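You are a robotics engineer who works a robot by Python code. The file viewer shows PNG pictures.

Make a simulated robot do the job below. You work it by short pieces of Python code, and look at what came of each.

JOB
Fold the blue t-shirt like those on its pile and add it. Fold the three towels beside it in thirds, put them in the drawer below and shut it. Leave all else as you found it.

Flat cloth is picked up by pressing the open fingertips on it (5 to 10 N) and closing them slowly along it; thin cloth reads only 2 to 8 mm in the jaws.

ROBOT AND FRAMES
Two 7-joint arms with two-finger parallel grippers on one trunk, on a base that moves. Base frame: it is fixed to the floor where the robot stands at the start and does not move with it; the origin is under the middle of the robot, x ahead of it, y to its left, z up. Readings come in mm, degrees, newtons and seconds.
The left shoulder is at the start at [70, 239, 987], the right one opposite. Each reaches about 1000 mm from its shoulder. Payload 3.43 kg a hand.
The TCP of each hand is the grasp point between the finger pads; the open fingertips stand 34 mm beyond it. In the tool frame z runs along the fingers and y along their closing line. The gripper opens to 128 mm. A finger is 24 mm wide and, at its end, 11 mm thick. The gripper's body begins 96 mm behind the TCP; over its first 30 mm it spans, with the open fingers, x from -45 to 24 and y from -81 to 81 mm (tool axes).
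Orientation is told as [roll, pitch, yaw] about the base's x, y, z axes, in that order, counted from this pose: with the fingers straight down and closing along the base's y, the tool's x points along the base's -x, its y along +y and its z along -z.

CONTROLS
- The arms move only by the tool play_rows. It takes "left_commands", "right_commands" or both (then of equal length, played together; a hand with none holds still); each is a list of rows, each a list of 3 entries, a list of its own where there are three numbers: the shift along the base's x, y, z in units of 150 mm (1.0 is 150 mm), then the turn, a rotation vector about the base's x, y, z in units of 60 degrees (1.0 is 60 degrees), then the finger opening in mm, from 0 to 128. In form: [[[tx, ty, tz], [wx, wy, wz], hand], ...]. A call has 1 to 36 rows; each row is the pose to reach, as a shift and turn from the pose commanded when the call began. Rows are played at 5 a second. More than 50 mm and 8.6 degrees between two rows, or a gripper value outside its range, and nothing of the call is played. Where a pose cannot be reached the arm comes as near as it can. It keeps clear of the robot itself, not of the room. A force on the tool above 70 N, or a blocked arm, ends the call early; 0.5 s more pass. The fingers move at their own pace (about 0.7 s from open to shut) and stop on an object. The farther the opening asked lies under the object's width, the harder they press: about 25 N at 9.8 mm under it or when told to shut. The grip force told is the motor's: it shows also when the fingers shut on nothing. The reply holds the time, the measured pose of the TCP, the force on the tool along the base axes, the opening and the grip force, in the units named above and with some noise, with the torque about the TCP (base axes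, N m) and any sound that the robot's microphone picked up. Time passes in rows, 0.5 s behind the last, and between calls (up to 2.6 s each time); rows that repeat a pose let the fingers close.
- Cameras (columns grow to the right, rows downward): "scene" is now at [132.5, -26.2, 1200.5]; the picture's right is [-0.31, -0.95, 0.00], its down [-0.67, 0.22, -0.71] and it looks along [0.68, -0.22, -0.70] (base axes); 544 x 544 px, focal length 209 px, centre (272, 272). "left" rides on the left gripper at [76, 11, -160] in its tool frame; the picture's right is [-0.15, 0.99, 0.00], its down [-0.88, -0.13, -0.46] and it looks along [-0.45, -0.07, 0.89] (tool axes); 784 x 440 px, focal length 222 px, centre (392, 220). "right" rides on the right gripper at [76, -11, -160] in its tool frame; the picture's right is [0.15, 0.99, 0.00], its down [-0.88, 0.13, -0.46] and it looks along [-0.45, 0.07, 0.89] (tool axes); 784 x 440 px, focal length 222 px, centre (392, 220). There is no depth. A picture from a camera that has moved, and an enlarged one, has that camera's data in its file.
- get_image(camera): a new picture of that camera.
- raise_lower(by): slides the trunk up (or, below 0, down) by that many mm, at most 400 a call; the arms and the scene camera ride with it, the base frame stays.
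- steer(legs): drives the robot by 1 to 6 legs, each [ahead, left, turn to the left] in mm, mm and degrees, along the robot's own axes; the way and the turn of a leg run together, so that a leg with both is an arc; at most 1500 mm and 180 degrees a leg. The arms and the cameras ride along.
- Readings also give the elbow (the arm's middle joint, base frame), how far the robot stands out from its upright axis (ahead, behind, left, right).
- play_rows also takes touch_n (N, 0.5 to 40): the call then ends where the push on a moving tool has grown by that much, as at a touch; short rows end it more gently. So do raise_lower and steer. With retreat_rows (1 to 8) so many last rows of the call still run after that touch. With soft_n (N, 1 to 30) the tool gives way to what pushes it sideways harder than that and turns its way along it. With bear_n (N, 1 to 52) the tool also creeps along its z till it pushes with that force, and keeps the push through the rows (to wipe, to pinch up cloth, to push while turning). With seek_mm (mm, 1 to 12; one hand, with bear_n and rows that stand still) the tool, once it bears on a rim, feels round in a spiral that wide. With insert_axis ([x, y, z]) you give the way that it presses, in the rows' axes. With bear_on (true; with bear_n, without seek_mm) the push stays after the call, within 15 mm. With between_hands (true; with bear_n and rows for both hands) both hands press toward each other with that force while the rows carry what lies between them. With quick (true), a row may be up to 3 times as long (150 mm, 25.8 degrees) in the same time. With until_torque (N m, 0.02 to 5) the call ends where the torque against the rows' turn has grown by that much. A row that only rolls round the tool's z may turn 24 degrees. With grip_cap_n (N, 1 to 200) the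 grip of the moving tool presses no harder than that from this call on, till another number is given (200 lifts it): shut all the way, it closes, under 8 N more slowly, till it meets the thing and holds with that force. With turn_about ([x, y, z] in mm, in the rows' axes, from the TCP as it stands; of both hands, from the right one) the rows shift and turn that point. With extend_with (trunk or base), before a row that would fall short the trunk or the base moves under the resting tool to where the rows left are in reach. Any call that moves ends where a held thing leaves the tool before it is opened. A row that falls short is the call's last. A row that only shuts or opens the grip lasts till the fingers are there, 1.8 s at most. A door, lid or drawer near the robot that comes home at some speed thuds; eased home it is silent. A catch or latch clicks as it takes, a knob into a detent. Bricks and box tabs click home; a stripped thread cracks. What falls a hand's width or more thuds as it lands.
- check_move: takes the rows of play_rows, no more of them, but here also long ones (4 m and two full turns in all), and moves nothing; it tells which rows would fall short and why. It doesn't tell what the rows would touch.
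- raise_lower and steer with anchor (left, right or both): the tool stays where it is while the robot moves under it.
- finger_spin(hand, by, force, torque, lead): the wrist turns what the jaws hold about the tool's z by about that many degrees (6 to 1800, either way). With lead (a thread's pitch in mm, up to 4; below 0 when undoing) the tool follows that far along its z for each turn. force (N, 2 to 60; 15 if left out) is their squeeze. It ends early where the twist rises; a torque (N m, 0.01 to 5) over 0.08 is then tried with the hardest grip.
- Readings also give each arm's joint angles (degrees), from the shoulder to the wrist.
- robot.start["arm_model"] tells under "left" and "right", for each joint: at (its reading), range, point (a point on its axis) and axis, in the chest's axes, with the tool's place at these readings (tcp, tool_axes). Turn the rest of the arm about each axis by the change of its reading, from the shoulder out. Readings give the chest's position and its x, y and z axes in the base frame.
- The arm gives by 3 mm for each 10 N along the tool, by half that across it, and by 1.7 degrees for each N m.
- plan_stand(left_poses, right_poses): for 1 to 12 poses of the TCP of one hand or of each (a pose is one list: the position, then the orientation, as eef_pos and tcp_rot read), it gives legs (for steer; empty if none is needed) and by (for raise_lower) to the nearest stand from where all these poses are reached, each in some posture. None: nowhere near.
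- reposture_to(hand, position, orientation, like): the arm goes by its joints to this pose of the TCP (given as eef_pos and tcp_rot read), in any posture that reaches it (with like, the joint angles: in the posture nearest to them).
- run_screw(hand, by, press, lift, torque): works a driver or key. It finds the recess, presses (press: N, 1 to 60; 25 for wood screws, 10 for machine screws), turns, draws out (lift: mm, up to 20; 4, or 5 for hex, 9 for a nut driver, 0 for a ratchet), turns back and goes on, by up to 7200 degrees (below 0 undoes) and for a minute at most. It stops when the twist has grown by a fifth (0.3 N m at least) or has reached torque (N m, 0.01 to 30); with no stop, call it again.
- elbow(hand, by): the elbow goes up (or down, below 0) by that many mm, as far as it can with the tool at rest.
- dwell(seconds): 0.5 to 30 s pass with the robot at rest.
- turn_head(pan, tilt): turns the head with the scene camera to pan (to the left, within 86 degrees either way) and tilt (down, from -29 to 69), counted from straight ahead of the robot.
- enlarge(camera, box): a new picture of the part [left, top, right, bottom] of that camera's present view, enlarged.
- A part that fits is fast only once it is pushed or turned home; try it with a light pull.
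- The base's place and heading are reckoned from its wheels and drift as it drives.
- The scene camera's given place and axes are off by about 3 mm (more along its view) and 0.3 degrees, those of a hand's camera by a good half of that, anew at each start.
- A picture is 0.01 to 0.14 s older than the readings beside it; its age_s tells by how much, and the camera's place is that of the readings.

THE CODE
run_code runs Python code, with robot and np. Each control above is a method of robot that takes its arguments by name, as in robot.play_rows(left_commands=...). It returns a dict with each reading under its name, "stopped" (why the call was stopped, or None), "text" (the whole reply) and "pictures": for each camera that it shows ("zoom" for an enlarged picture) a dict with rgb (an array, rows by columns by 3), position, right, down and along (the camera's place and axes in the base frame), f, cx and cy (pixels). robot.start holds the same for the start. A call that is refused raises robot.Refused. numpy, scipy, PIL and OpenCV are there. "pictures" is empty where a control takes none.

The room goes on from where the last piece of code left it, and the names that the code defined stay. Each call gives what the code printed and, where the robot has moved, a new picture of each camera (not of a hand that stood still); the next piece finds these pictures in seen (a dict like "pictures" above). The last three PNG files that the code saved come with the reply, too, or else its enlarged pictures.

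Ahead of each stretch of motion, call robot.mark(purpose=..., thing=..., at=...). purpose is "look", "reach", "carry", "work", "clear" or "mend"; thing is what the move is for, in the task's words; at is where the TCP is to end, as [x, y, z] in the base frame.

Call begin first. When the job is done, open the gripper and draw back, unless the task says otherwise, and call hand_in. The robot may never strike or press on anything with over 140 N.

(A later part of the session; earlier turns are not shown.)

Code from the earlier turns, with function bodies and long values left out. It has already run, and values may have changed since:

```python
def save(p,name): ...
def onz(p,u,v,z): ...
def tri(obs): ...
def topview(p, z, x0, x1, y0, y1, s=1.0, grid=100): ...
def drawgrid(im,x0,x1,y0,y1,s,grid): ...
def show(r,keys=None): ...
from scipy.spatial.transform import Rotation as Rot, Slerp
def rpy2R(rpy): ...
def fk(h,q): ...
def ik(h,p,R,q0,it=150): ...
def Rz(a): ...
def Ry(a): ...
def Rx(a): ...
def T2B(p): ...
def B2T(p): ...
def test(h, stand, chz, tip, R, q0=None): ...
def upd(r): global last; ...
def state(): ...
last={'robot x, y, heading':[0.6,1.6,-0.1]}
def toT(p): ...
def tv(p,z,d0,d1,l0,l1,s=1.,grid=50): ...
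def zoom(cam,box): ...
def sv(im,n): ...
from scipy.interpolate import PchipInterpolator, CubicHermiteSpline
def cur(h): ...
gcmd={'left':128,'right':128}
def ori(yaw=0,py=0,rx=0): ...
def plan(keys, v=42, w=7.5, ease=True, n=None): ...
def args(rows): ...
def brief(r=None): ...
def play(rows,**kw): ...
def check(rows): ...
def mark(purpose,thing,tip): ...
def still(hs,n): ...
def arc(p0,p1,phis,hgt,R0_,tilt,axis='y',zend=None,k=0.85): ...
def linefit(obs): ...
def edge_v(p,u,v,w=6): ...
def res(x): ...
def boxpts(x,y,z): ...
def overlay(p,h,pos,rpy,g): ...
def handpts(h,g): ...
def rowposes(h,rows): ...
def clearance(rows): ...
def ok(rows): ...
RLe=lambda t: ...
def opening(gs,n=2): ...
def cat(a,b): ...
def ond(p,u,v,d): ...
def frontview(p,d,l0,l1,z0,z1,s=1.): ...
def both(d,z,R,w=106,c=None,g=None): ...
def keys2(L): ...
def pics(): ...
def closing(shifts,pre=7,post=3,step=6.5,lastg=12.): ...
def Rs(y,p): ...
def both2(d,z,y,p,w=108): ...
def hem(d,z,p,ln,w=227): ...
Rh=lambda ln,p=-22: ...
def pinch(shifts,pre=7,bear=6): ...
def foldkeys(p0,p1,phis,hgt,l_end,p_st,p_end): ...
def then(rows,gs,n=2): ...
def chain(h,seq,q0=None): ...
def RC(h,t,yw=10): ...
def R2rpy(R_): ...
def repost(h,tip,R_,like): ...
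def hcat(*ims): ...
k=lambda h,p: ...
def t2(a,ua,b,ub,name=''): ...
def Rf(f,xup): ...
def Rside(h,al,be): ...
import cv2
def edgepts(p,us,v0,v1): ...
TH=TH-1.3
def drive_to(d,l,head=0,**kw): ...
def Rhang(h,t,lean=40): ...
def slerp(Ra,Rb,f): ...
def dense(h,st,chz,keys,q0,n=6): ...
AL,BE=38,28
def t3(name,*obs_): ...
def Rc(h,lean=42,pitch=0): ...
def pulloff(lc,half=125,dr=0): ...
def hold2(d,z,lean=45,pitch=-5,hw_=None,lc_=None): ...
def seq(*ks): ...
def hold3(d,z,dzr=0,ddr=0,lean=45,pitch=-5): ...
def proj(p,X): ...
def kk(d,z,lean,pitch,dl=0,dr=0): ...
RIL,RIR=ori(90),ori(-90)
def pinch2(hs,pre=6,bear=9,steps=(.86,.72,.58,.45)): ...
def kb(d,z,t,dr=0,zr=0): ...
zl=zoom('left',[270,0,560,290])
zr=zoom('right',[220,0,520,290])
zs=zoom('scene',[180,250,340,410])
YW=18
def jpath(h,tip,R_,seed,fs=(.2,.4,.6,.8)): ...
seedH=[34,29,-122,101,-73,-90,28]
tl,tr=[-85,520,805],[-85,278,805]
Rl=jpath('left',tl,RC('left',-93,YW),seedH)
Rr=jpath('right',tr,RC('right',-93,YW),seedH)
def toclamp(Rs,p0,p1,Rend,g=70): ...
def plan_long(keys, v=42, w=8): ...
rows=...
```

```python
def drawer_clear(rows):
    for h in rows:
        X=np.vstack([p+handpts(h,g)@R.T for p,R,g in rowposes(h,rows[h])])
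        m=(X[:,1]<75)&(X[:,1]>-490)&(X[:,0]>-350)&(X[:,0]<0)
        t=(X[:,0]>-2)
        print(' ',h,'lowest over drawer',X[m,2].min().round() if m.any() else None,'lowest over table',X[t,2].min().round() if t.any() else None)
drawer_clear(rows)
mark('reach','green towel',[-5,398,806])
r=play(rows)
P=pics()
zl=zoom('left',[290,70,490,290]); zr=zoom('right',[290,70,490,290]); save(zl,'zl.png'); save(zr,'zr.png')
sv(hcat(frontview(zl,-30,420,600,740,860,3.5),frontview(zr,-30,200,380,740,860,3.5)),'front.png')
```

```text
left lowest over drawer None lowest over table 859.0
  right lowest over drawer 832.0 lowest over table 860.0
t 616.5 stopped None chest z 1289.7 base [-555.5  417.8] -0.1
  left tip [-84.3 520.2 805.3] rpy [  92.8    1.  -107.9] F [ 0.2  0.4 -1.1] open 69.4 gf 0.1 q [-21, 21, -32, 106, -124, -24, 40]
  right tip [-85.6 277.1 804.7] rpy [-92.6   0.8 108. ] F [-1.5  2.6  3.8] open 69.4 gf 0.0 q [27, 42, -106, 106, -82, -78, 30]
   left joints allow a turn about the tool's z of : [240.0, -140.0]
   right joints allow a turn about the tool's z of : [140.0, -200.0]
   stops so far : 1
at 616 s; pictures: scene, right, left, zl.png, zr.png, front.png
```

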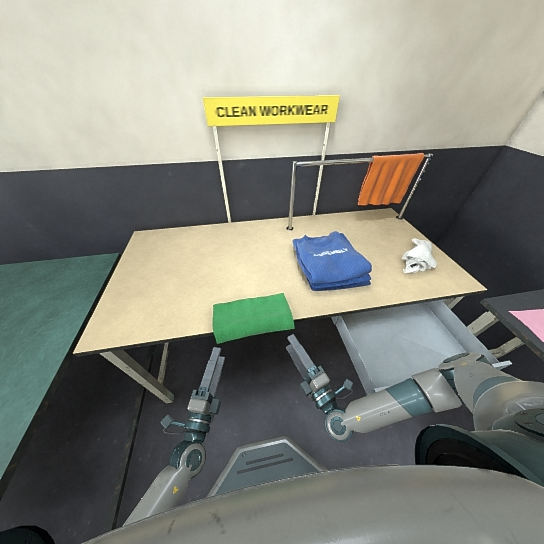

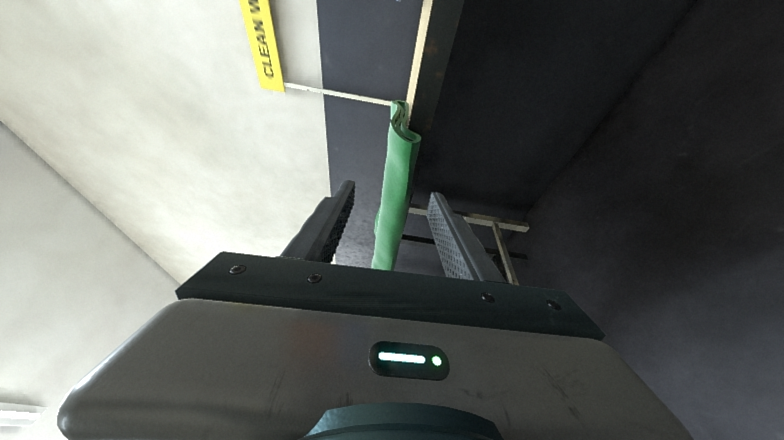

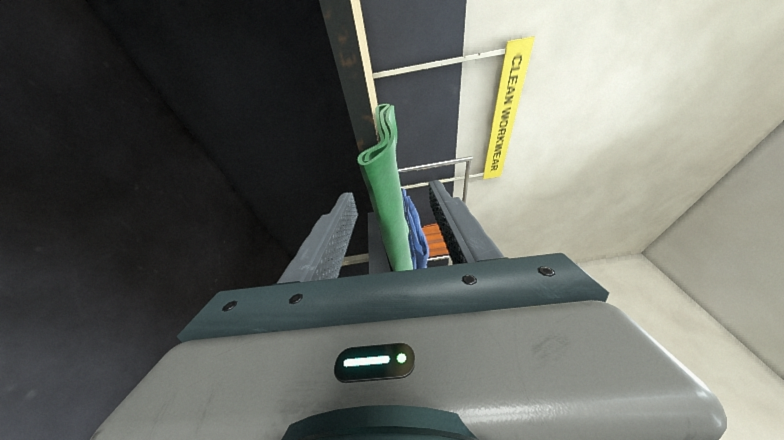

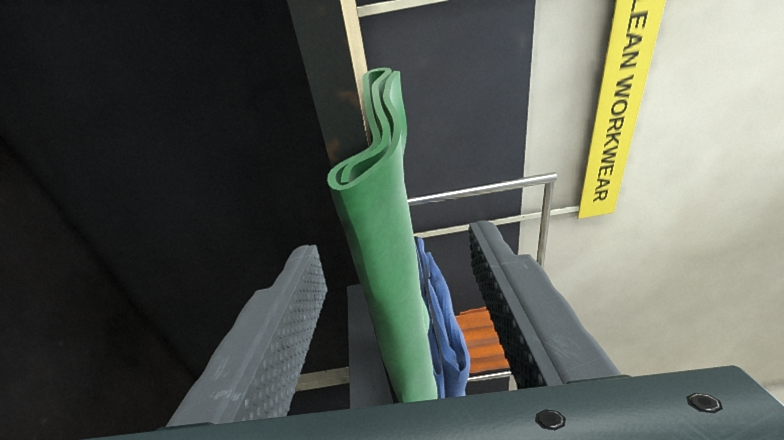

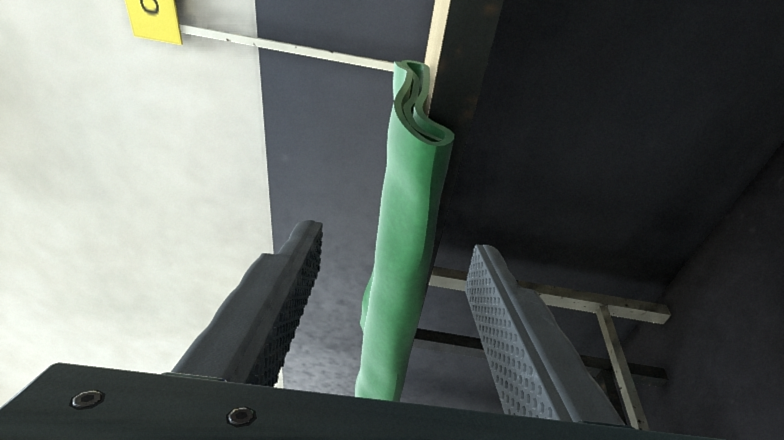

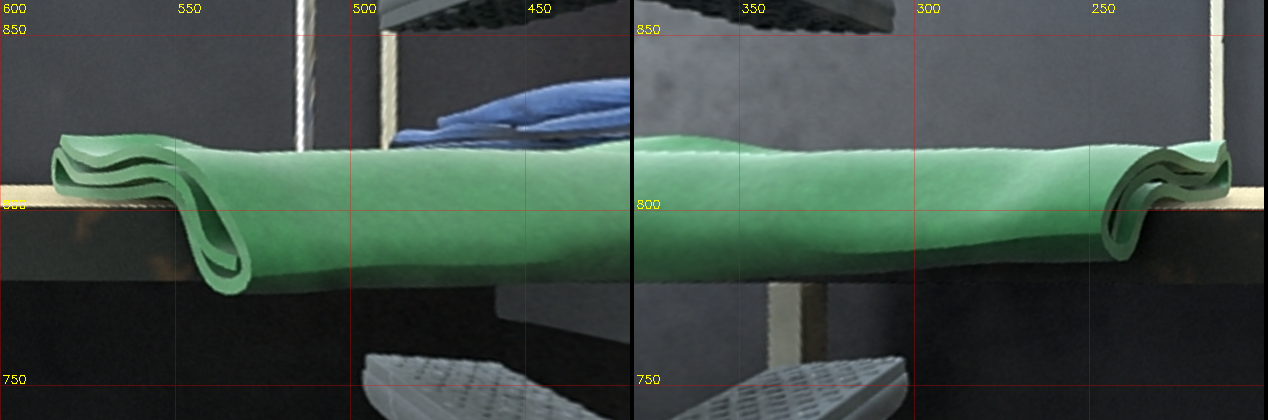

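```python
def kc(d,z,t,g=None,c=398.,w=104.,yw=YW): return {'left':([d,c+w,z],RC('left',t,yw),g),'right':([d,c-w,z],RC('right',t,yw),g)}
# check only: clamp, lift, and the drawer lay-down as seen from a like stand
chk=plan(seq(kc(-7,805,-90),kc(5,860,-70),kc(0,960,-25),kc(50,830,-8),kc(-70,692,-20)),v=44)
print(ok(chk))
rows=plan(seq(kc(-45,801,-93,70,w=113),kc(-9,800,-93,70)),v=22)
if ok(rows):
    r=play(rows)
    rows=plan(seq(kc(-8,808,-92,44),kc(-7,810,-90,24)),n=4)
    rows=then(rows,0,3)
    for h in rows:
        for x in rows[h][-3:]: x[0]=list(np.array(x[0])+[0,0,-3/150])
    if ok(rows): r=play(rows)
zl=zoom('left',[310,90,470,290]); zr=zoom('right',[310,90,470,290]); save(zl,'zl.png'); save(zr,'zr.png')
```

```text
21 rows: every row is in reach
  left max d 112.0 min z 673.0 body min z 715.0 post [np.float64(631.0)]
  right max d 112.0 min z 673.0 body min z 715.0 post [np.float64(510.0)]
True
6 rows: every row is in reach
  left max d -3.0 min z 709.0 body min z 709.0 post [np.float64(725.0)]
  right max d -3.0 min z 709.0 body min z 709.0 post [np.float64(635.0)]
t 618.1 stopped None chest z 1289.5 base [-555.5  417.8] -0.1
  left tip [ -8.8 501.9 799.7] rpy [  92.9    1.  -107.9] F [-0.2  0.5 -1.5] open 69.4 gf 0.1 q [-12, 16, -31, 99, -123, -20, 40]
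  right tip [ -8.9 294.2 800.1] rpy [-93.1   1.  108. ] F [-1.6  3.2  3.1] open 69.4 gf 0.1 q [32, 38, -103, 100, -77, -73, 33]
   left joints allow a turn about the tool's z of : [240.0, -140.0]
   right joints allow a turn about the tool's z of : [140.0, -210.0]
   stops so far : 1
7 rows: every row is in reach
  left max d -3.0 min z 714.0 body min z 714.0 post [np.float64(725.0)]
  right max d -3.0 min z 714.0 body min z 714.0 post [np.float64(635.0)]
t 619.9 stopped None chest z 1289.5 base [-555.5  417.8] -0.1
  left tip [ -7.  501.8 807. ] rpy [  90.    -0.3 -108. ] F [ 0.   0.5 -0.9] open 9.0 gf 22.3 q [-15, 12, -25, 103, -119, -11, 34]
  right tip [ -7.2 294.4 807. ] rpy [-90.   -0.1 108. ] F [-2.   2.3  3.8] open 8.6 gf 21.6 q [32, 40, -102, 104, -73, -70, 30]
   left_mean force : [-0.09, 0.39, -0.78]
   right_mean force : [-1.82, 2.42, 3.77]
   left joints allow a turn about the tool's z of : [240.0, -150.0]
   right joints allow a turn about the tool's z of : [140.0, -210.0]
   stops so far : 1
at 620 s; pictures: scene, right, left, zl.png, zr.png
```

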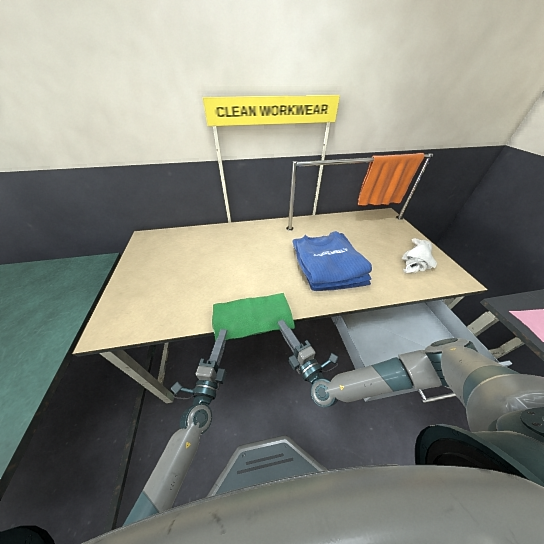

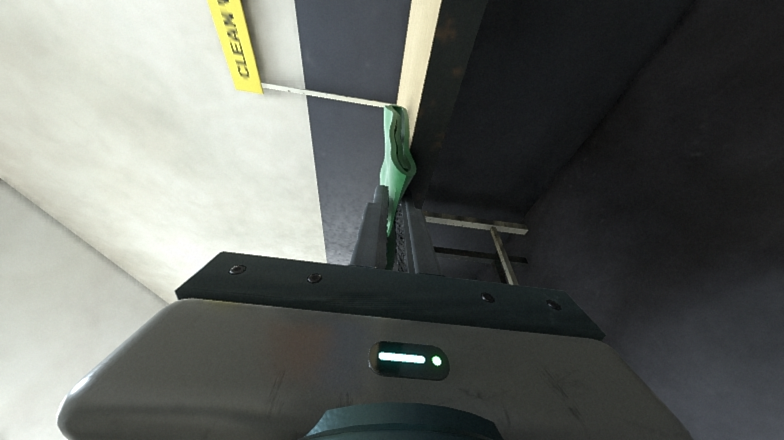

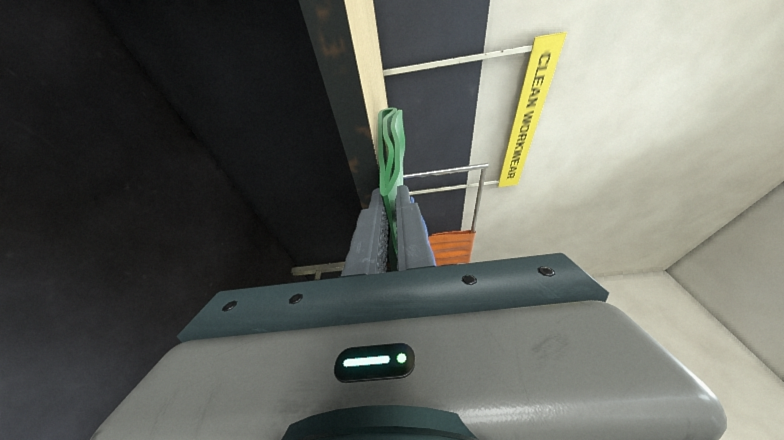

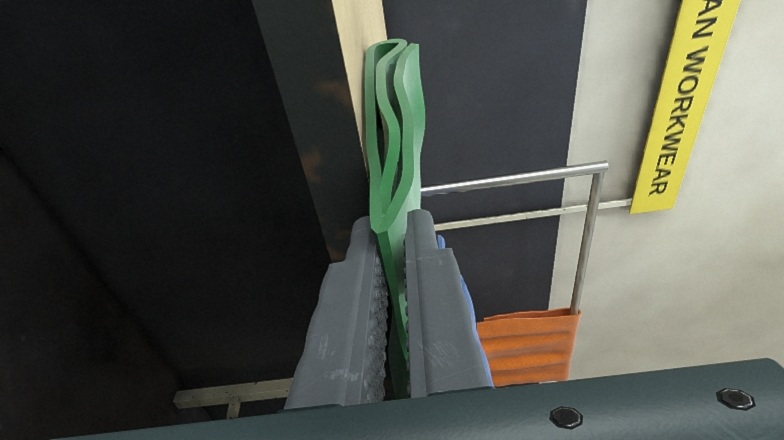

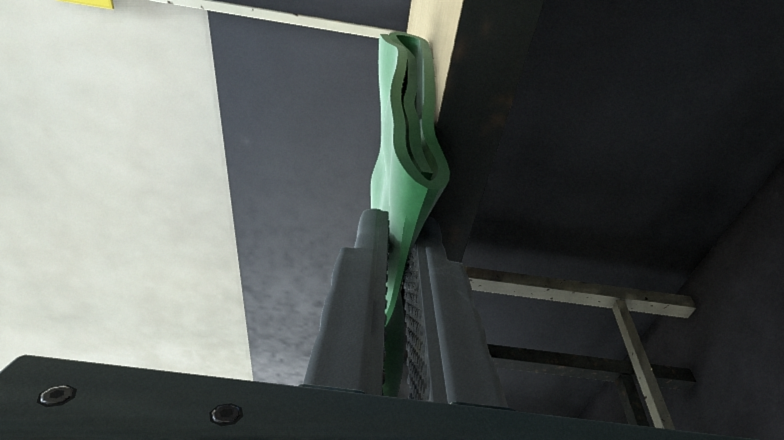

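```python
mark('carry','green towel',[-135,-207,692])
rows=plan(seq(kc(-7,830,-84),kc(-12,885,-60),kc(-35,935,-32),kc(-55,950,-22,c=380)),v=28,w=7)
if ok(rows):
    r=play(rows)
    r=drive_to(-556,-168); brief(r); print(last['right_elbow'],B2T(last['right_elbow']))
P=pics()
zs=zoom('scene',[160,270,340,450]); save(zs,'zs.png')
```

```text
12 rows: every row is in reach
  left max d -2.0 min z 745.0 body min z 745.0 post [np.float64(723.0)]
  right max d -1.0 min z 745.0 body min z 745.0 post [np.float64(633.0)]
t 624.8 stopped None chest z 1289.3 base [-555.5  417.8] -0.1
  left tip [-55.  484.4 950.7] rpy [ 23.2 -16.4 -97.2] F [ 0.2 -1.1 -0.1] open 8.6 gf 21.5 q [48, 34, -60, 137, 47, -96, -11]
  right tip [-54.6 276.  949.9] rpy [-22.9 -16.5  96.7] F [-0.4  1.1 -0.1] open 8.2 gf 21.3 q [75, 52, -92, 138, 52, -69, -2]
   left joints allow a turn about the tool's z of : [220.0, -200.0]
   right joints allow a turn about the tool's z of : [210.0, -200.0]
   stops so far : 1
t 628.6 stopped None chest z 1289.3 base [-555.4 -172.1] -1.0
  left tip [ -59.2 -110.8  950.1] rpy [ 23.2 -16.4 -97.7] F [ 0.4 -0.9  0. ] open 8.6 gf 20.5 q [48, 34, -60, 137, 47, -96, -11]
  right tip [ -60.3 -319.5  950.4] rpy [-23.  -16.5  96.2] F [-0.7  0.6 -0.2] open 8.2 gf 21.1 q [75, 52, -92, 138, 52, -69, -2]
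   stops so far : 1
[447.0, -744.0, 1213.0] [-215.8 -734.3 1213. ]
at 629 s; pictures: scene, right, left, zs.png
```

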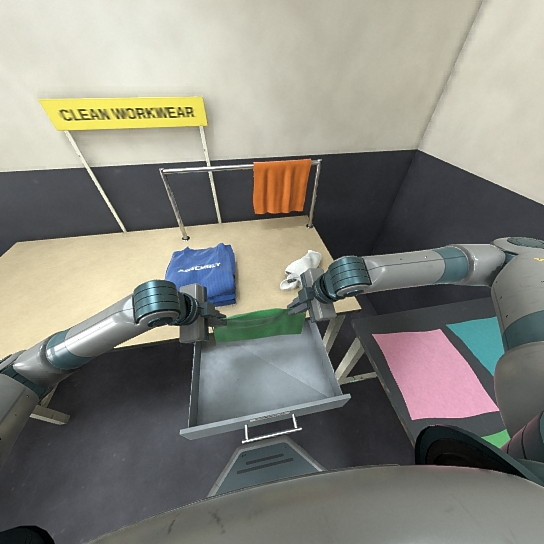

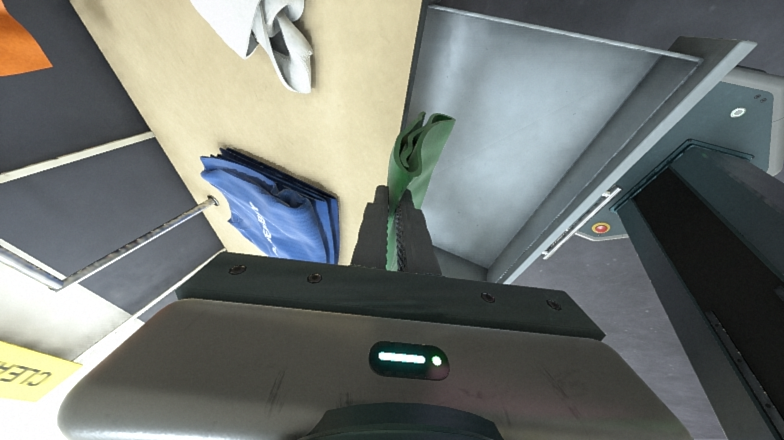

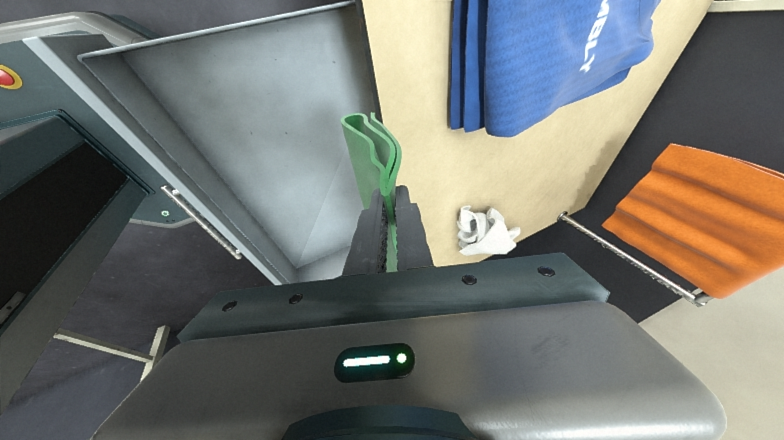

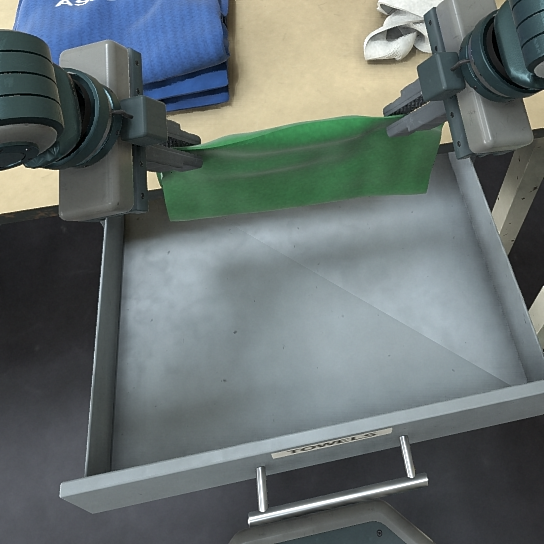

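```python
L_,R_c=P['left'],P['right']
print('edge',onz(toT(L_),362,5,800.5),onz(toT(L_),380,105,800.5),onz(toT(R_c),421,5,800.5),onz(toT(R_c),404,110,800.5))
t3('panel top outer left',(L_,23,39),(zs,60,497)); t3('panel top inner left',(L_,40,38),(zs,61,483))
t3('floor front left',(L_,122,55),(R_c,488,272)); t3('floor front right',(L_,297,270),(R_c,659,57),(zs,527,383))
t3('bar',(L_,163,187),(R_c,544,256),(zs,249,520)); t3('bar',(L_,239,257),(R_c,619,189),(zs,427,480))
t3('bottom L',(L_,343,118),(zs,169,221)); t3('bottom R',(R_c,455,120),(zs,427,193))
print('inner front top',onz(toT(L_),79,57,752),onz(toT(R_c),700,59,752))
```

```text
Traceback (most recent call last):
  File "code196", line 2, in <module>
    print('edge',onz(toT(L_),362,5,800.5),onz(toT(L_),380,105,800.5),onz(toT(R_c),421,5,800.5),onz(toT(R_c),404,110,800.5))
                 ~~~^^^^^^^^^^^^^^^^^^^^^
  File "code3", line 7, in onz
    o,d=ray(p,u,v); t=(z-o[2])/d[2]; return o+t*d
        ~~~^^^^^^^
TypeError: 'numpy.ndarray' object is not callable
at 629 s; pictures: none, as the robot has not moved
```

```python
def ray(p,u,v):
    d=np.array(p['along'])+np.array(p['right'])*(u-p['cx'])/p['f']+np.array(p['down'])*(v-p['cy'])/p['f']
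    return np.array(p['position'],float),d/np.linalg.norm(d)
print('edge',onz(toT(L_),362,5,800.5),onz(toT(L_),380,105,800.5),onz(toT(R_c),421,5,800.5),onz(toT(R_c),404,110,800.5))
t3('panel top outer left',(L_,23,39),(zs,60,497)); t3('panel top inner left',(L_,40,38),(zs,61,483))
t3('floor front left',(L_,122,55),(R_c,488,272)); t3('floor front right',(L_,297,270),(R_c,659,57),(zs,527,383))
t3('bar',(L_,163,187),(R_c,544,256),(zs,249,520)); t3('bar',(L_,239,257),(R_c,619,189),(zs,427,480))
t3('bottom L',(L_,343,118),(zs,169,221)); t3('bottom R',(R_c,455,120),(zs,427,193))
print('inner front top',onz(toT(L_),79,57,752),onz(toT(R_c),700,59,752))
```

```text
edge [ -2.9  18.1 800.5] [ -3.  -79.8 800.5] [  -6.8 -451.3  800.5] [  -6.4 -347.8  800.5]
panel top outer left [-284.2   43.9  769.8] [2.7 2.7]
panel top inner left [-273.7   43.2  771.3] [3.3 3.3]
floor front left [-265.6   20.2  683.4] [2.3 2.3]
floor front right [-265.  -440.5  685.9] [4.4 4.1 5.2]
bar [-326.1 -121.3  711.7] [2.9 2.5 3.3]
bar [-327.9 -298.   715.1] [1.2 0.3 1.4]
bottom L [-65.2 -66.2 839.4] [2.7 2.7]
bottom R [ -78.4 -359.7  819.8] [0.4 0.4]
inner front top [-268.8   25.   752. ] [-271.6 -449.4  752. ]
at 629 s; pictures: none, as the robot has not moved
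```

```python
zl=zoom('left',[110,30,370,270]); zr=zoom('right',[420,20,680,260])
def norm(a):
    a=np.array(a).astype(np.float32).mean(2); return a-cv2.GaussianBlur(a,(0,0),6)
for zz in range(660,696,3):
    A=norm(tv(zl,zz,-240,-110,-330,-70,1.5,0)); B=norm(tv(zs,zz,-240,-110,-330,-70,1.5,0)); C=norm(tv(zr,zz,-240,-110,-330,-70,1.5,0))
    A,B,C=[cv2.GaussianBlur(x,(0,0),1.2) for x in (A,B,C)]
    def best(a,b):
        m=cv2.matchTemplate(a,b[25:-25,25:-25],cv2.TM_CCOEFF_NORMED); i=np.unravel_index(m.argmax(),m.shape); return round(float(m.max()),2),((np.array(i)-25)/1.5).round(1)
    print(zz,best(A,C),best(A,B))
```

```text
660 (0.43, array([ 0.7, 12. ])) (0.59, array([ 3.3, 10. ]))
663 (0.43, array([0.7, 8.7])) (0.61, array([2.7, 8.7]))
666 (0.42, array([0.7, 5.3])) (0.63, array([1.3, 7.3]))
669 (0.42, array([0.7, 2. ])) (0.62, array([0., 6.]))
672 (0.43, array([ 0.7, -0.7])) (0.59, array([-1.3,  4.7]))
675 (0.42, array([ 0.7, -4. ])) (0.56, array([-2. ,  2.7]))
678 (0.43, array([ 0.7, -7.3])) (0.53, array([-3.3,  1.3]))
681 (0.42, array([  0.7, -10.7])) (0.48, array([-4.7,  0. ]))
684 (0.42, array([  0.7, -14. ])) (0.43, array([-6., -2.]))
687 (0.39, array([  0.7, -16.7])) (0.39, array([-6.7, -3.3]))
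690 (0.08, array([-4. , 12.7])) (0.35, array([-7.3, -5.3]))
693 (0.08, array([-4. ,  9.3])) (0.33, array([-8.7, -7.3]))
at 629 s; pictures: 774_zoom.png, 775_zoom.png
```

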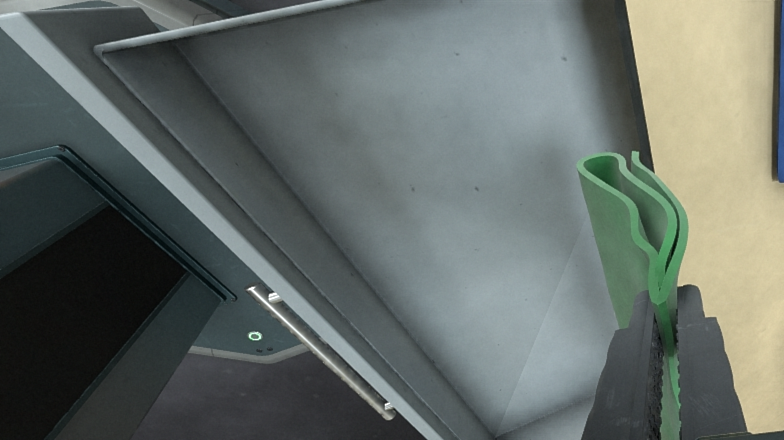

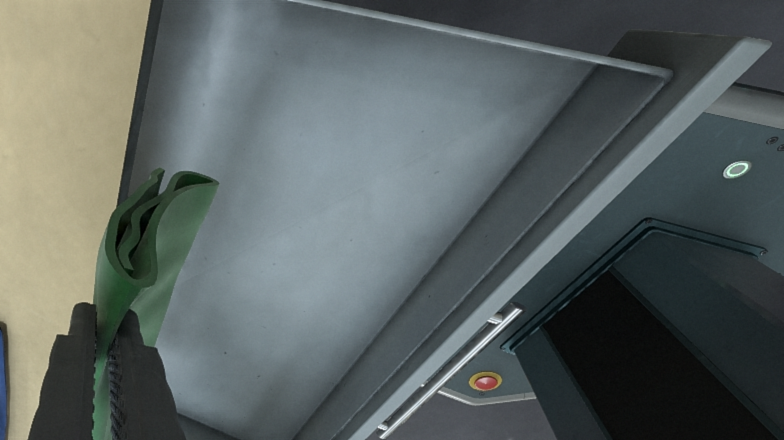

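```python
def panel_clear(rows,dp=-262):
    for h in rows:
        X=np.vstack([p+handpts(h,g)@R.T for p,R,g in rowposes(h,rows[h])])
        m=X[:,0]<dp; t=X[:,0]>-12; s=(X[:,1]>12)|(X[:,1]<-435)
        print(' ',h,'lowest near panel',X[m,2].min().round() if m.any() else None,'lowest over table',X[t,2].min().round() if t.any() else None,'lowest over side walls',X[s,2].min().round() if s.any() else None)
cD=-212.
rows=plan(seq(kc(-42,880,-16,c=cD),kc(-36,815,-12,c=cD),kc(-50,788,-12,c=cD),kc(-95,742,-13,c=cD),kc(-135,706,-14,c=cD),kc(-152,694,-15,c=cD)),v=20)
panel_clear(rows)
if ok(rows): r=play(rows)
zl=zoom('left',[290,60,560,290]); zr=zoom('right',[240,60,500,290]); save(zl,'zl.png'); save(zr,'zr.png')
zs=zoom('scene',[170,290,340,460]); save(zs,'zs.png')
```

```text
left lowest near panel 806.0 lowest over table 902.0 lowest over side walls 827.0
  right lowest near panel 806.0 lowest over table 902.0 lowest over side walls 827.0
17 rows: every row is in reach
  left max d 19.0 min z 688.0 body min z 772.0 post [np.float64(611.0)]
  right max d 19.0 min z 688.0 body min z 772.0 post [np.float64(732.0)]
t 633.3 stopped None chest z 1289.3 base [-555.4 -172.3] -1.0
  left tip [-152.1 -108.7  694.6] rpy [ 15.7 -17.3 -94.8] F [ 0.6 -1.7  2.9] open 8.6 gf 21.3 q [22, 36, -70, 120, 24, -71, -18]
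  right tip [-152.1 -316.9  693.7] rpy [-15.5 -17.2  94.7] F [0.3 0.8 0.3] open 8.2 gf 21.2 q [45, 48, -100, 121, 25, -54, -2]
   left joints allow a turn about the tool's z of : [220.0, -190.0]
   right joints allow a turn about the tool's z of : [270.0, -220.0]
   stops so far : 1
at 633 s; pictures: scene, right, left, zl.png, zr.png, zs.png
```

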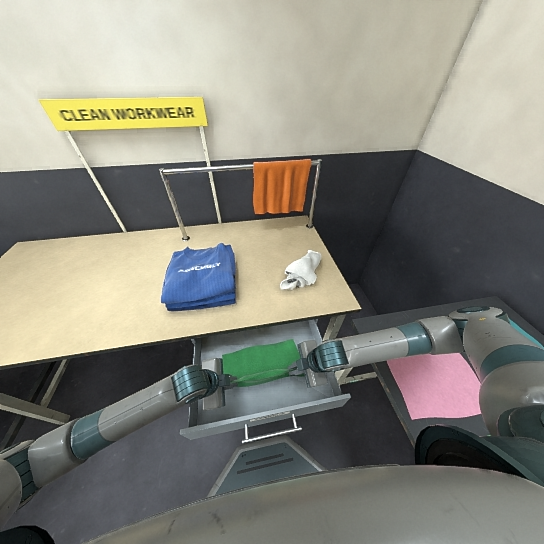

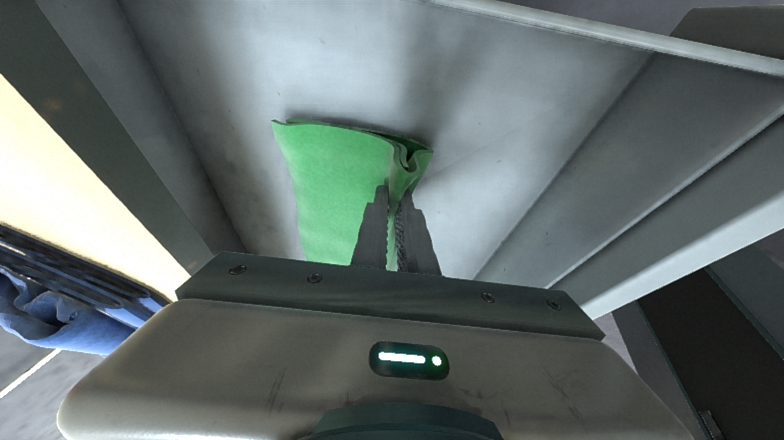

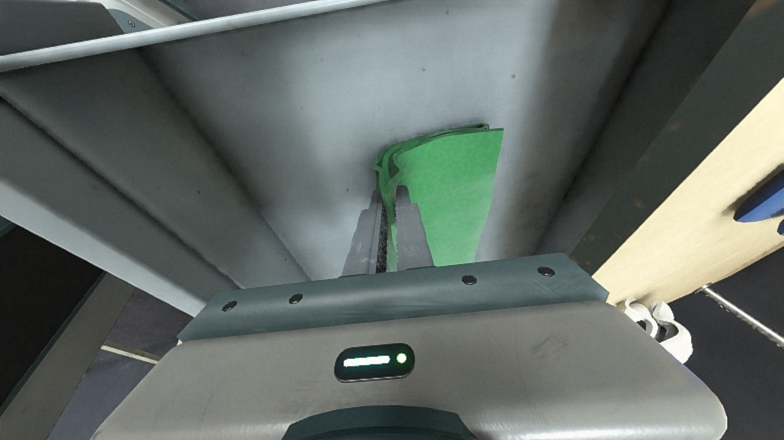

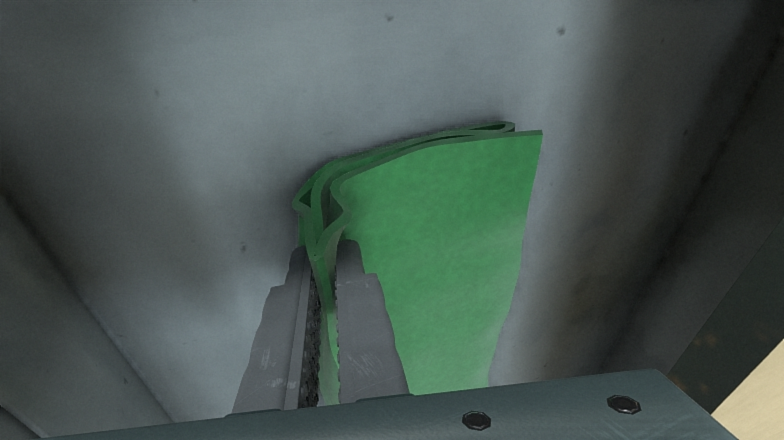

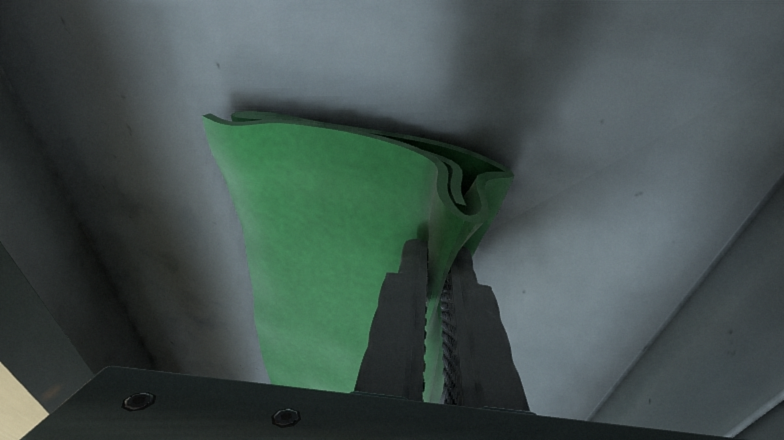

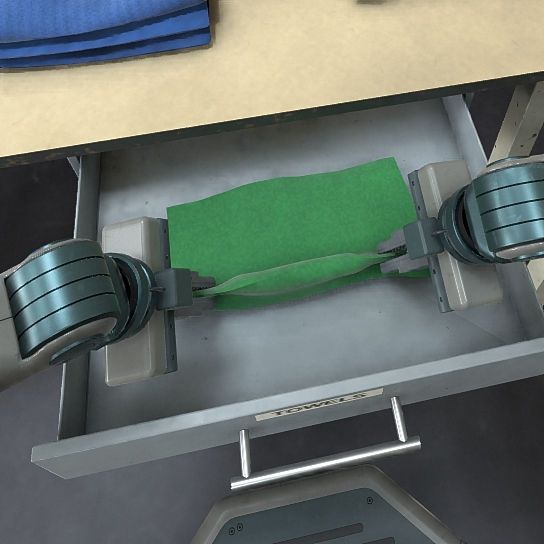

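```python
rows=plan(seq(kc(-169,699,-20,c=cD-.5)),v=7,w=2)
rows=then(rows,26,2)
panel_clear(rows)
if ok(rows):
    r=play(rows)
    mark('clear','green towel',[-200,cD,800])
    rows=plan(seq(kc(-180,715,-21,26,c=cD),kc(-200,738,-18,26,c=cD),kc(-205,800,-10,26,c=cD)),v=16,w=4)
    panel_clear(rows)
    if ok(rows): r=play(rows)
zl=zoom('left',[290,40,560,290]); zr=zoom('right',[240,40,500,290]); save(zl,'zl.png'); save(zr,'zr.png')
zs=zoom('scene',[170,290,340,460]); sv(tv(zs,685,-290,60,-470,50,1.8),'top.png')
```

```text
left lowest near panel 780.0 lowest over table None lowest over side walls 828.0
  right lowest near panel 780.0 lowest over table None lowest over side walls 828.0
7 rows: every row is in reach
  left max d -108.0 min z 687.0 body min z 769.0 post [np.float64(734.0)]
  right max d -108.0 min z 687.0 body min z 769.0 post [np.float64(839.0)]
t 635.0 stopped None chest z 1289.3 base [-555.4 -172.3] -1.0
  left tip [-169.2 -108.5  698.6] rpy [ 20.9 -17.2 -96.3] F [ 0.5 -0.7  0.1] open 25.7 gf 0.1 q [18, 37, -71, 124, 14, -70, -16]
  right tip [-169.4 -316.2  699.4] rpy [-21.1 -17.1  96.4] F [ 0.2  0.6 -0.1] open 26.1 gf 0.1 q [40, 49, -99, 125, 13, -57, 2]
   left_mean force : [0.26, -0.87, 0.04]
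   right_mean force : [0.11, 0.48, 0.03]
   left joints allow a turn about the tool's z of : [230.0, -180.0]
   right joints allow a turn about the tool's z of : [270.0, -220.0]
   stops so far : 1
  left lowest near panel 785.0 lowest over table None lowest over side walls 834.0
  right lowest near panel 785.0 lowest over table None lowest over side walls 834.0
9 rows: every row is in reach
  left max d -138.0 min z 694.0 body min z 774.0 post [np.float64(764.0)]
  right max d -139.0 min z 694.0 body min z 775.0 post [np.float64(868.0)]
t 638.3 stopped None chest z 1288.6 base [-555.4 -172.3] -1.0
  left tip [-204.8 -108.1  799.8] rpy [ 10.5 -17.5 -93.5] F [-0.1 -0.7  0.2] open 25.7 gf 0.0 q [25, 36, -66, 139, 33, -90, -11]
  right tip [-204.1 -315.8  799.2] rpy [-10.8 -17.9  93.2] F [-0.6  0.4 -0.2] open 26.1 gf 0.1 q [51, 52, -97, 140, 34, -67, 2]
   left joints allow a turn about the tool's z of : [230.0, -240.0]
   right joints allow a turn about the tool's z of : [240.0, -210.0]
   stops so far : 1
at 638 s; pictures: scene, right, left, zl.png, zr.png, top.png
```

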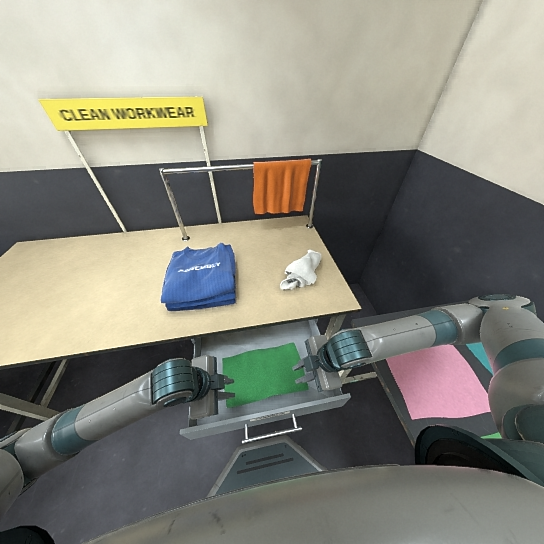

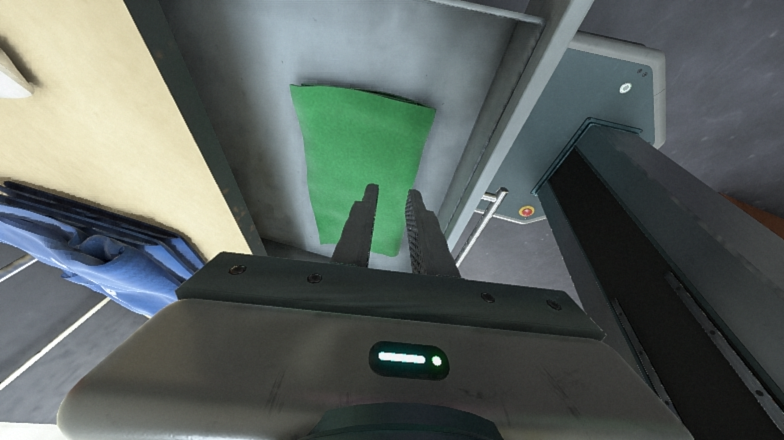

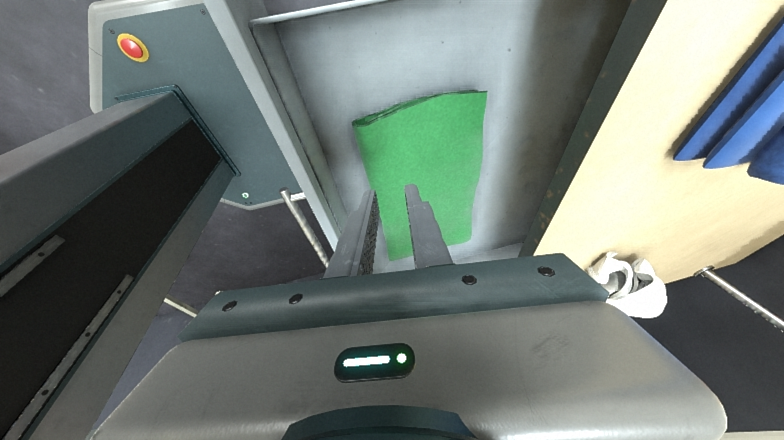

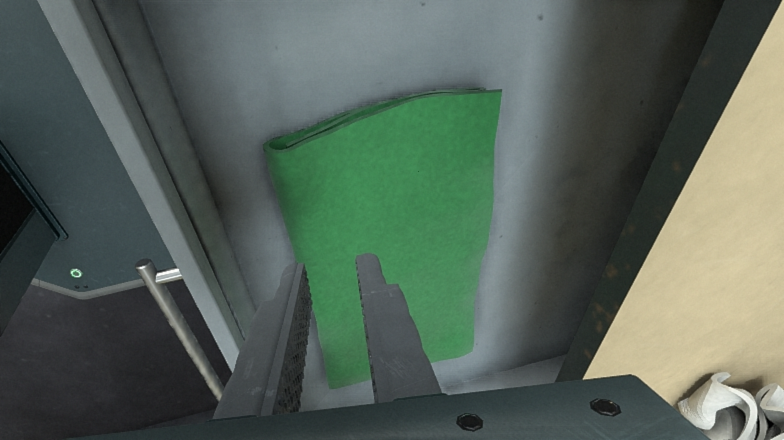

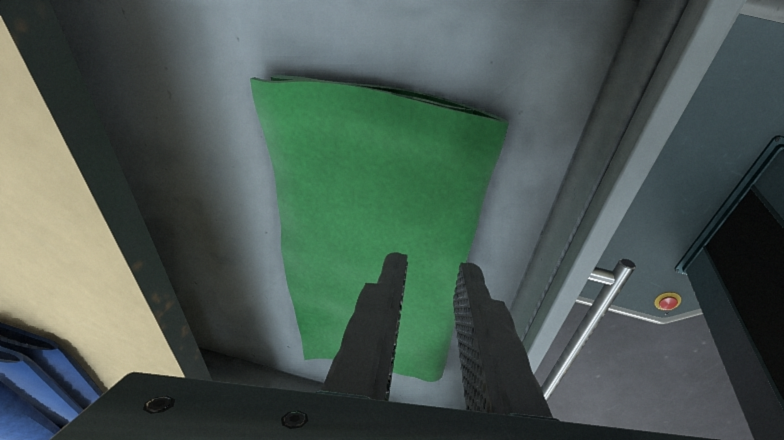

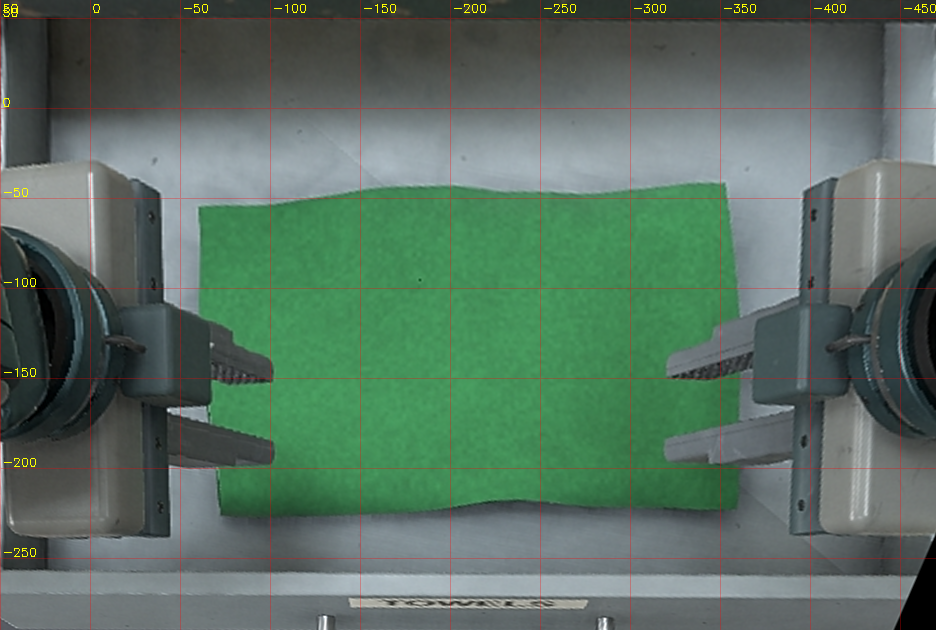

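```python
mark('reach','orange towel',[470,-250,955])
RgL,RgR=Rside('left',AL,BE),Rside('right',AL,BE)
pl,Rl=cur('left'); pr,Rr=cur('right')
rows=plan({'left':[([-140,-120,880],slerp(Rl,RgL,.06),30),([-20,-155,935],slerp(Rl,RgL,.3),34),([110,-195,955],slerp(Rl,RgL,.7),38),([213,-215,955],RgL,39)],
           'right':[([-140,-345,880],slerp(Rr,RgR,.06),30),([-20,-430,935],slerp(Rr,RgR,.3),34),([110,-520,955],slerp(Rr,RgR,.7),38),([213,-570,950],RgR,39)]},v=44,w=8.2)
if ok(rows):
    r=play(rows)
    r=drive_to(-302,-198); brief(r)
P=pics()
```

```text
20 rows: every row is in reach
  left max d 236.0 min z 811.0 body min z 898.0 post [np.float64(472.0)]
  right max d 236.0 min z 811.0 body min z 897.0 post [np.float64(774.0)]
t 643.9 stopped None chest z 1286.2 base [-555.4 -172.3] -1.0
  left tip [ 213.  -215.3  955. ] rpy [  0.1  61.8 142. ] F [-0.1 -1.1 -0.5] open 38.6 gf 0.0 q [73, 28, -97, 97, 14, -36, -108]
  right tip [ 213.  -569.8  951. ] rpy [   0.7   62.2 -141.5] F [-1.3  1.4  1.3] open 38.2 gf 0.1 q [95, 58, -134, 81, 39, 20, -130]
   left joints allow a turn about the tool's z of : [130.0, -240.0]
   right joints allow a turn about the tool's z of : [310.0, -120.0]
   stops so far : 1
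t 646.5 stopped None chest z 1286.2 base [-303.3 -197.3] -0.2
  left tip [ 468.5 -233.7  954.1] rpy [  0.2  61.7 142.5] F [ 0.2 -0.7  0. ] open 38.6 gf 0.1 q [73, 28, -97, 97, 14, -36, -108]
  right tip [ 471.6 -587.9  949.7] rpy [   0.5   62.2 -141.2] F [-1.3  1.5  1.7] open 38.2 gf 0.1 q [95, 58, -134, 81, 39, 20, -130]
   stops so far : 1
at 646 s; pictures: scene, right, left
```

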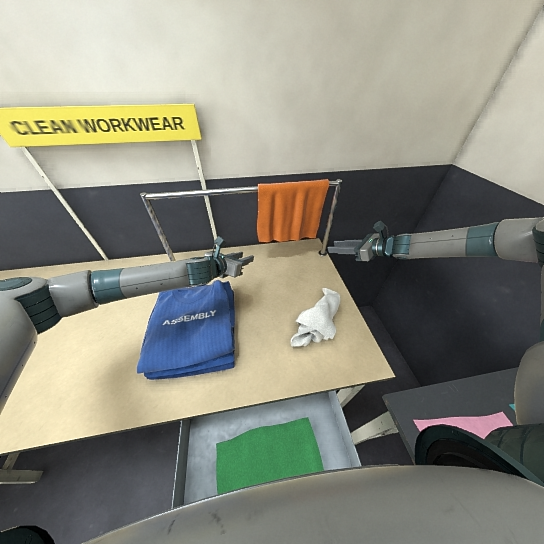

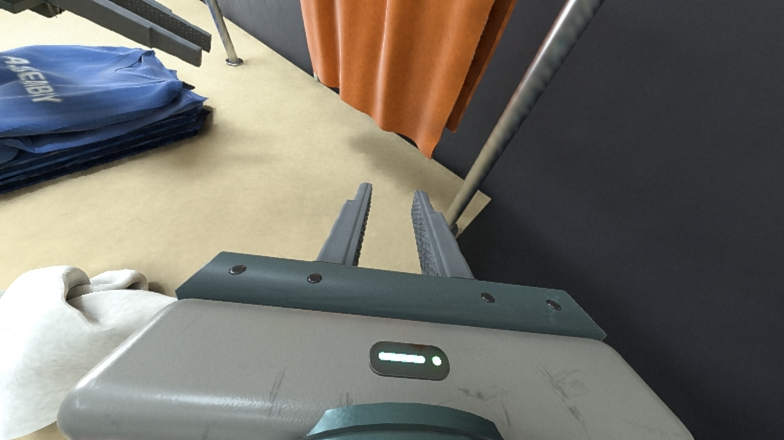

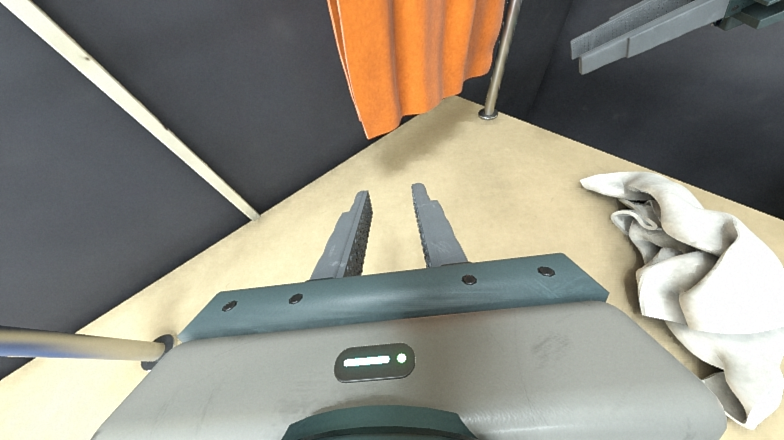

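```python
wl=zoom('left',[540,140,784,440]); wr=zoom('right',[0,220,260,440]); ws=zoom('scene',[275,275,360,360])
zl=zoom('left',[270,0,590,180]); zr=zoom('right',[250,40,570,250]); zs=zoom('scene',[240,165,350,275])
save(zl,'zl.png'); save(zr,'zr.png'); save(zs,'zs.png')
```

```text
at 646 s; pictures: zl.png, zr.png, zs.png
```

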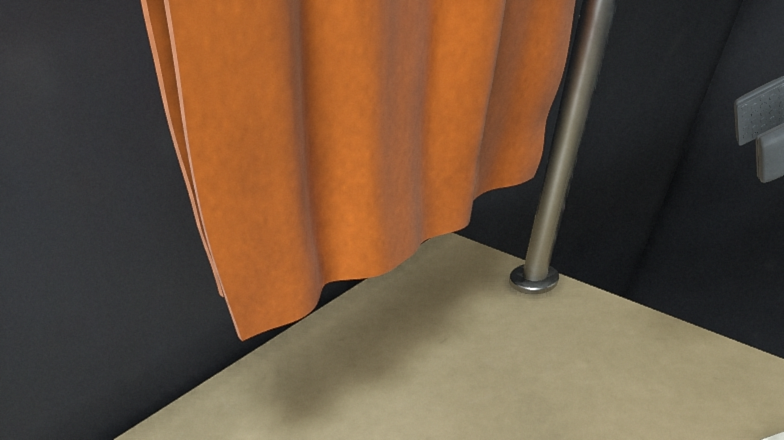

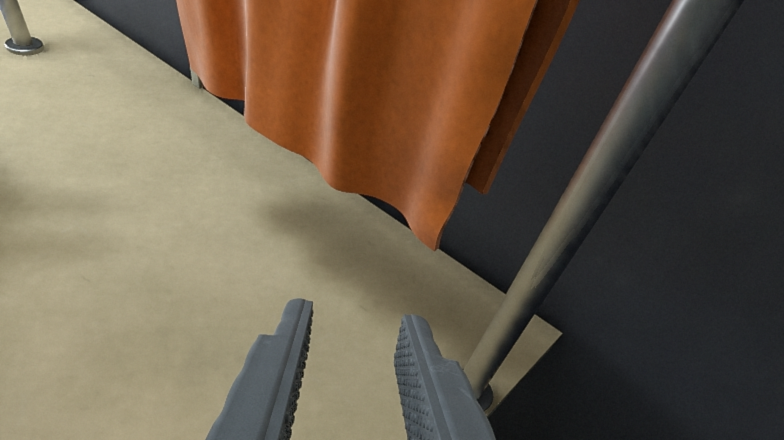

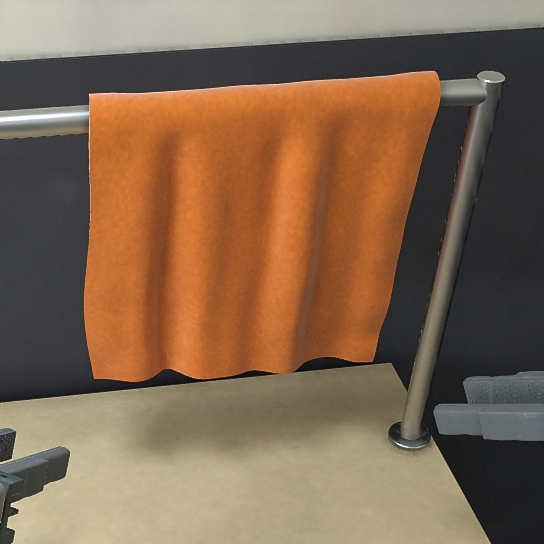

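```python
ol=t3('L hh',(zl,242,340),(zr,203,88)); t3('L scene',(zl,242,340),(zs,94,378))
orr=t3('R hh',(zr,436,249),(zl,534,177)); t3('R scene',(zr,436,249),(zs,374,361))
print('post foot',onz(toT(zl),534,278,804),onz(toT(zs),410,434,804), 'post edges',ond(zr,545,215,600),ond(zr,585,235,600))
for dd in (625,635): print('back',ond(zl,222,295,dd).round(),ond(zr,486,194,dd).round())
for dd in (592,598,604): print(dd,ond(zl,242,340,dd).round(),ond(zr,436,249,dd).round(),ond(zr,447,215,dd).round())
```

```text
L hh [ 603.7 -303.6  913.3] [4.1 4.1]
L scene [ 580.7 -288.8  937.2] [0.5 0.5]
R hh [ 585.4 -560.8  917. ] [1.3 1.3]
R scene [ 593.2 -557.7  912.6] [0.2 0.2]
post foot [ 598.9 -622.8  804. ] [ 605.1 -617.5  804. ] post edges [ 600.  -608.8  966. ] [ 600.  -632.3  967.6]
back [ 625. -308.  936.] [ 625. -564.  944.]
back [ 635. -314.  930.] [ 635. -560.  938.]
592 [ 592. -295.  928.] [ 592. -558.  913.] [ 592. -558.  939.]
598 [ 598. -299.  923.] [ 598. -556.  908.] [ 598. -555.  935.]
604 [ 604. -302.  918.] [ 604. -553.  903.] [ 604. -552.  931.]
at 646 s; pictures: none, as the robot has not moved
```

```python
mark('reach','orange towel',[596,-318,936])
rows=plan({'left':[([515,-250,945],RgL,44),([558,-281,938],RgL,44)],'right':[([510,-592,938],RgR,44),([553,-573,927],RgR,44)]},v=28)
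if ok(rows): r=play(rows)
zl2=zoom('left',[270,70,510,250]); zr2=zoom('right',[290,70,530,250]); P=pics()
save(zl2,'zl.png'); save(zr2,'zr.png')
```

```text
6 rows: every row is in reach
  left max d 583.0 min z 927.0 body min z 958.0 post [np.float64(261.0)]
  right max d 578.0 min z 916.0 body min z 947.0 post [np.float64(661.0)]
t 648.1 stopped None chest z 1285.5 base [-303.3 -197.3] -0.2
  left tip [ 557.8 -281.2  939. ] rpy [ -0.4  62.2 141.5] F [ 0.4 -1.   0. ] open 42.5 gf 0.0 q [76, 16, -101, 72, 21, -22, -112]
  right tip [ 551.9 -573.5  927.9] rpy [   0.2   62.1 -141.8] F [-1.4  1.   1.4] open 42.1 gf 0.0 q [86, 47, -126, 61, 27, 26, -114]
   left joints allow a turn about the tool's z of : [150.0, -240.0]
   right joints allow a turn about the tool's z of : [300.0, -110.0]
   stops so far : 1
at 648 s; pictures: scene, right, left, zl.png, zr.png
```

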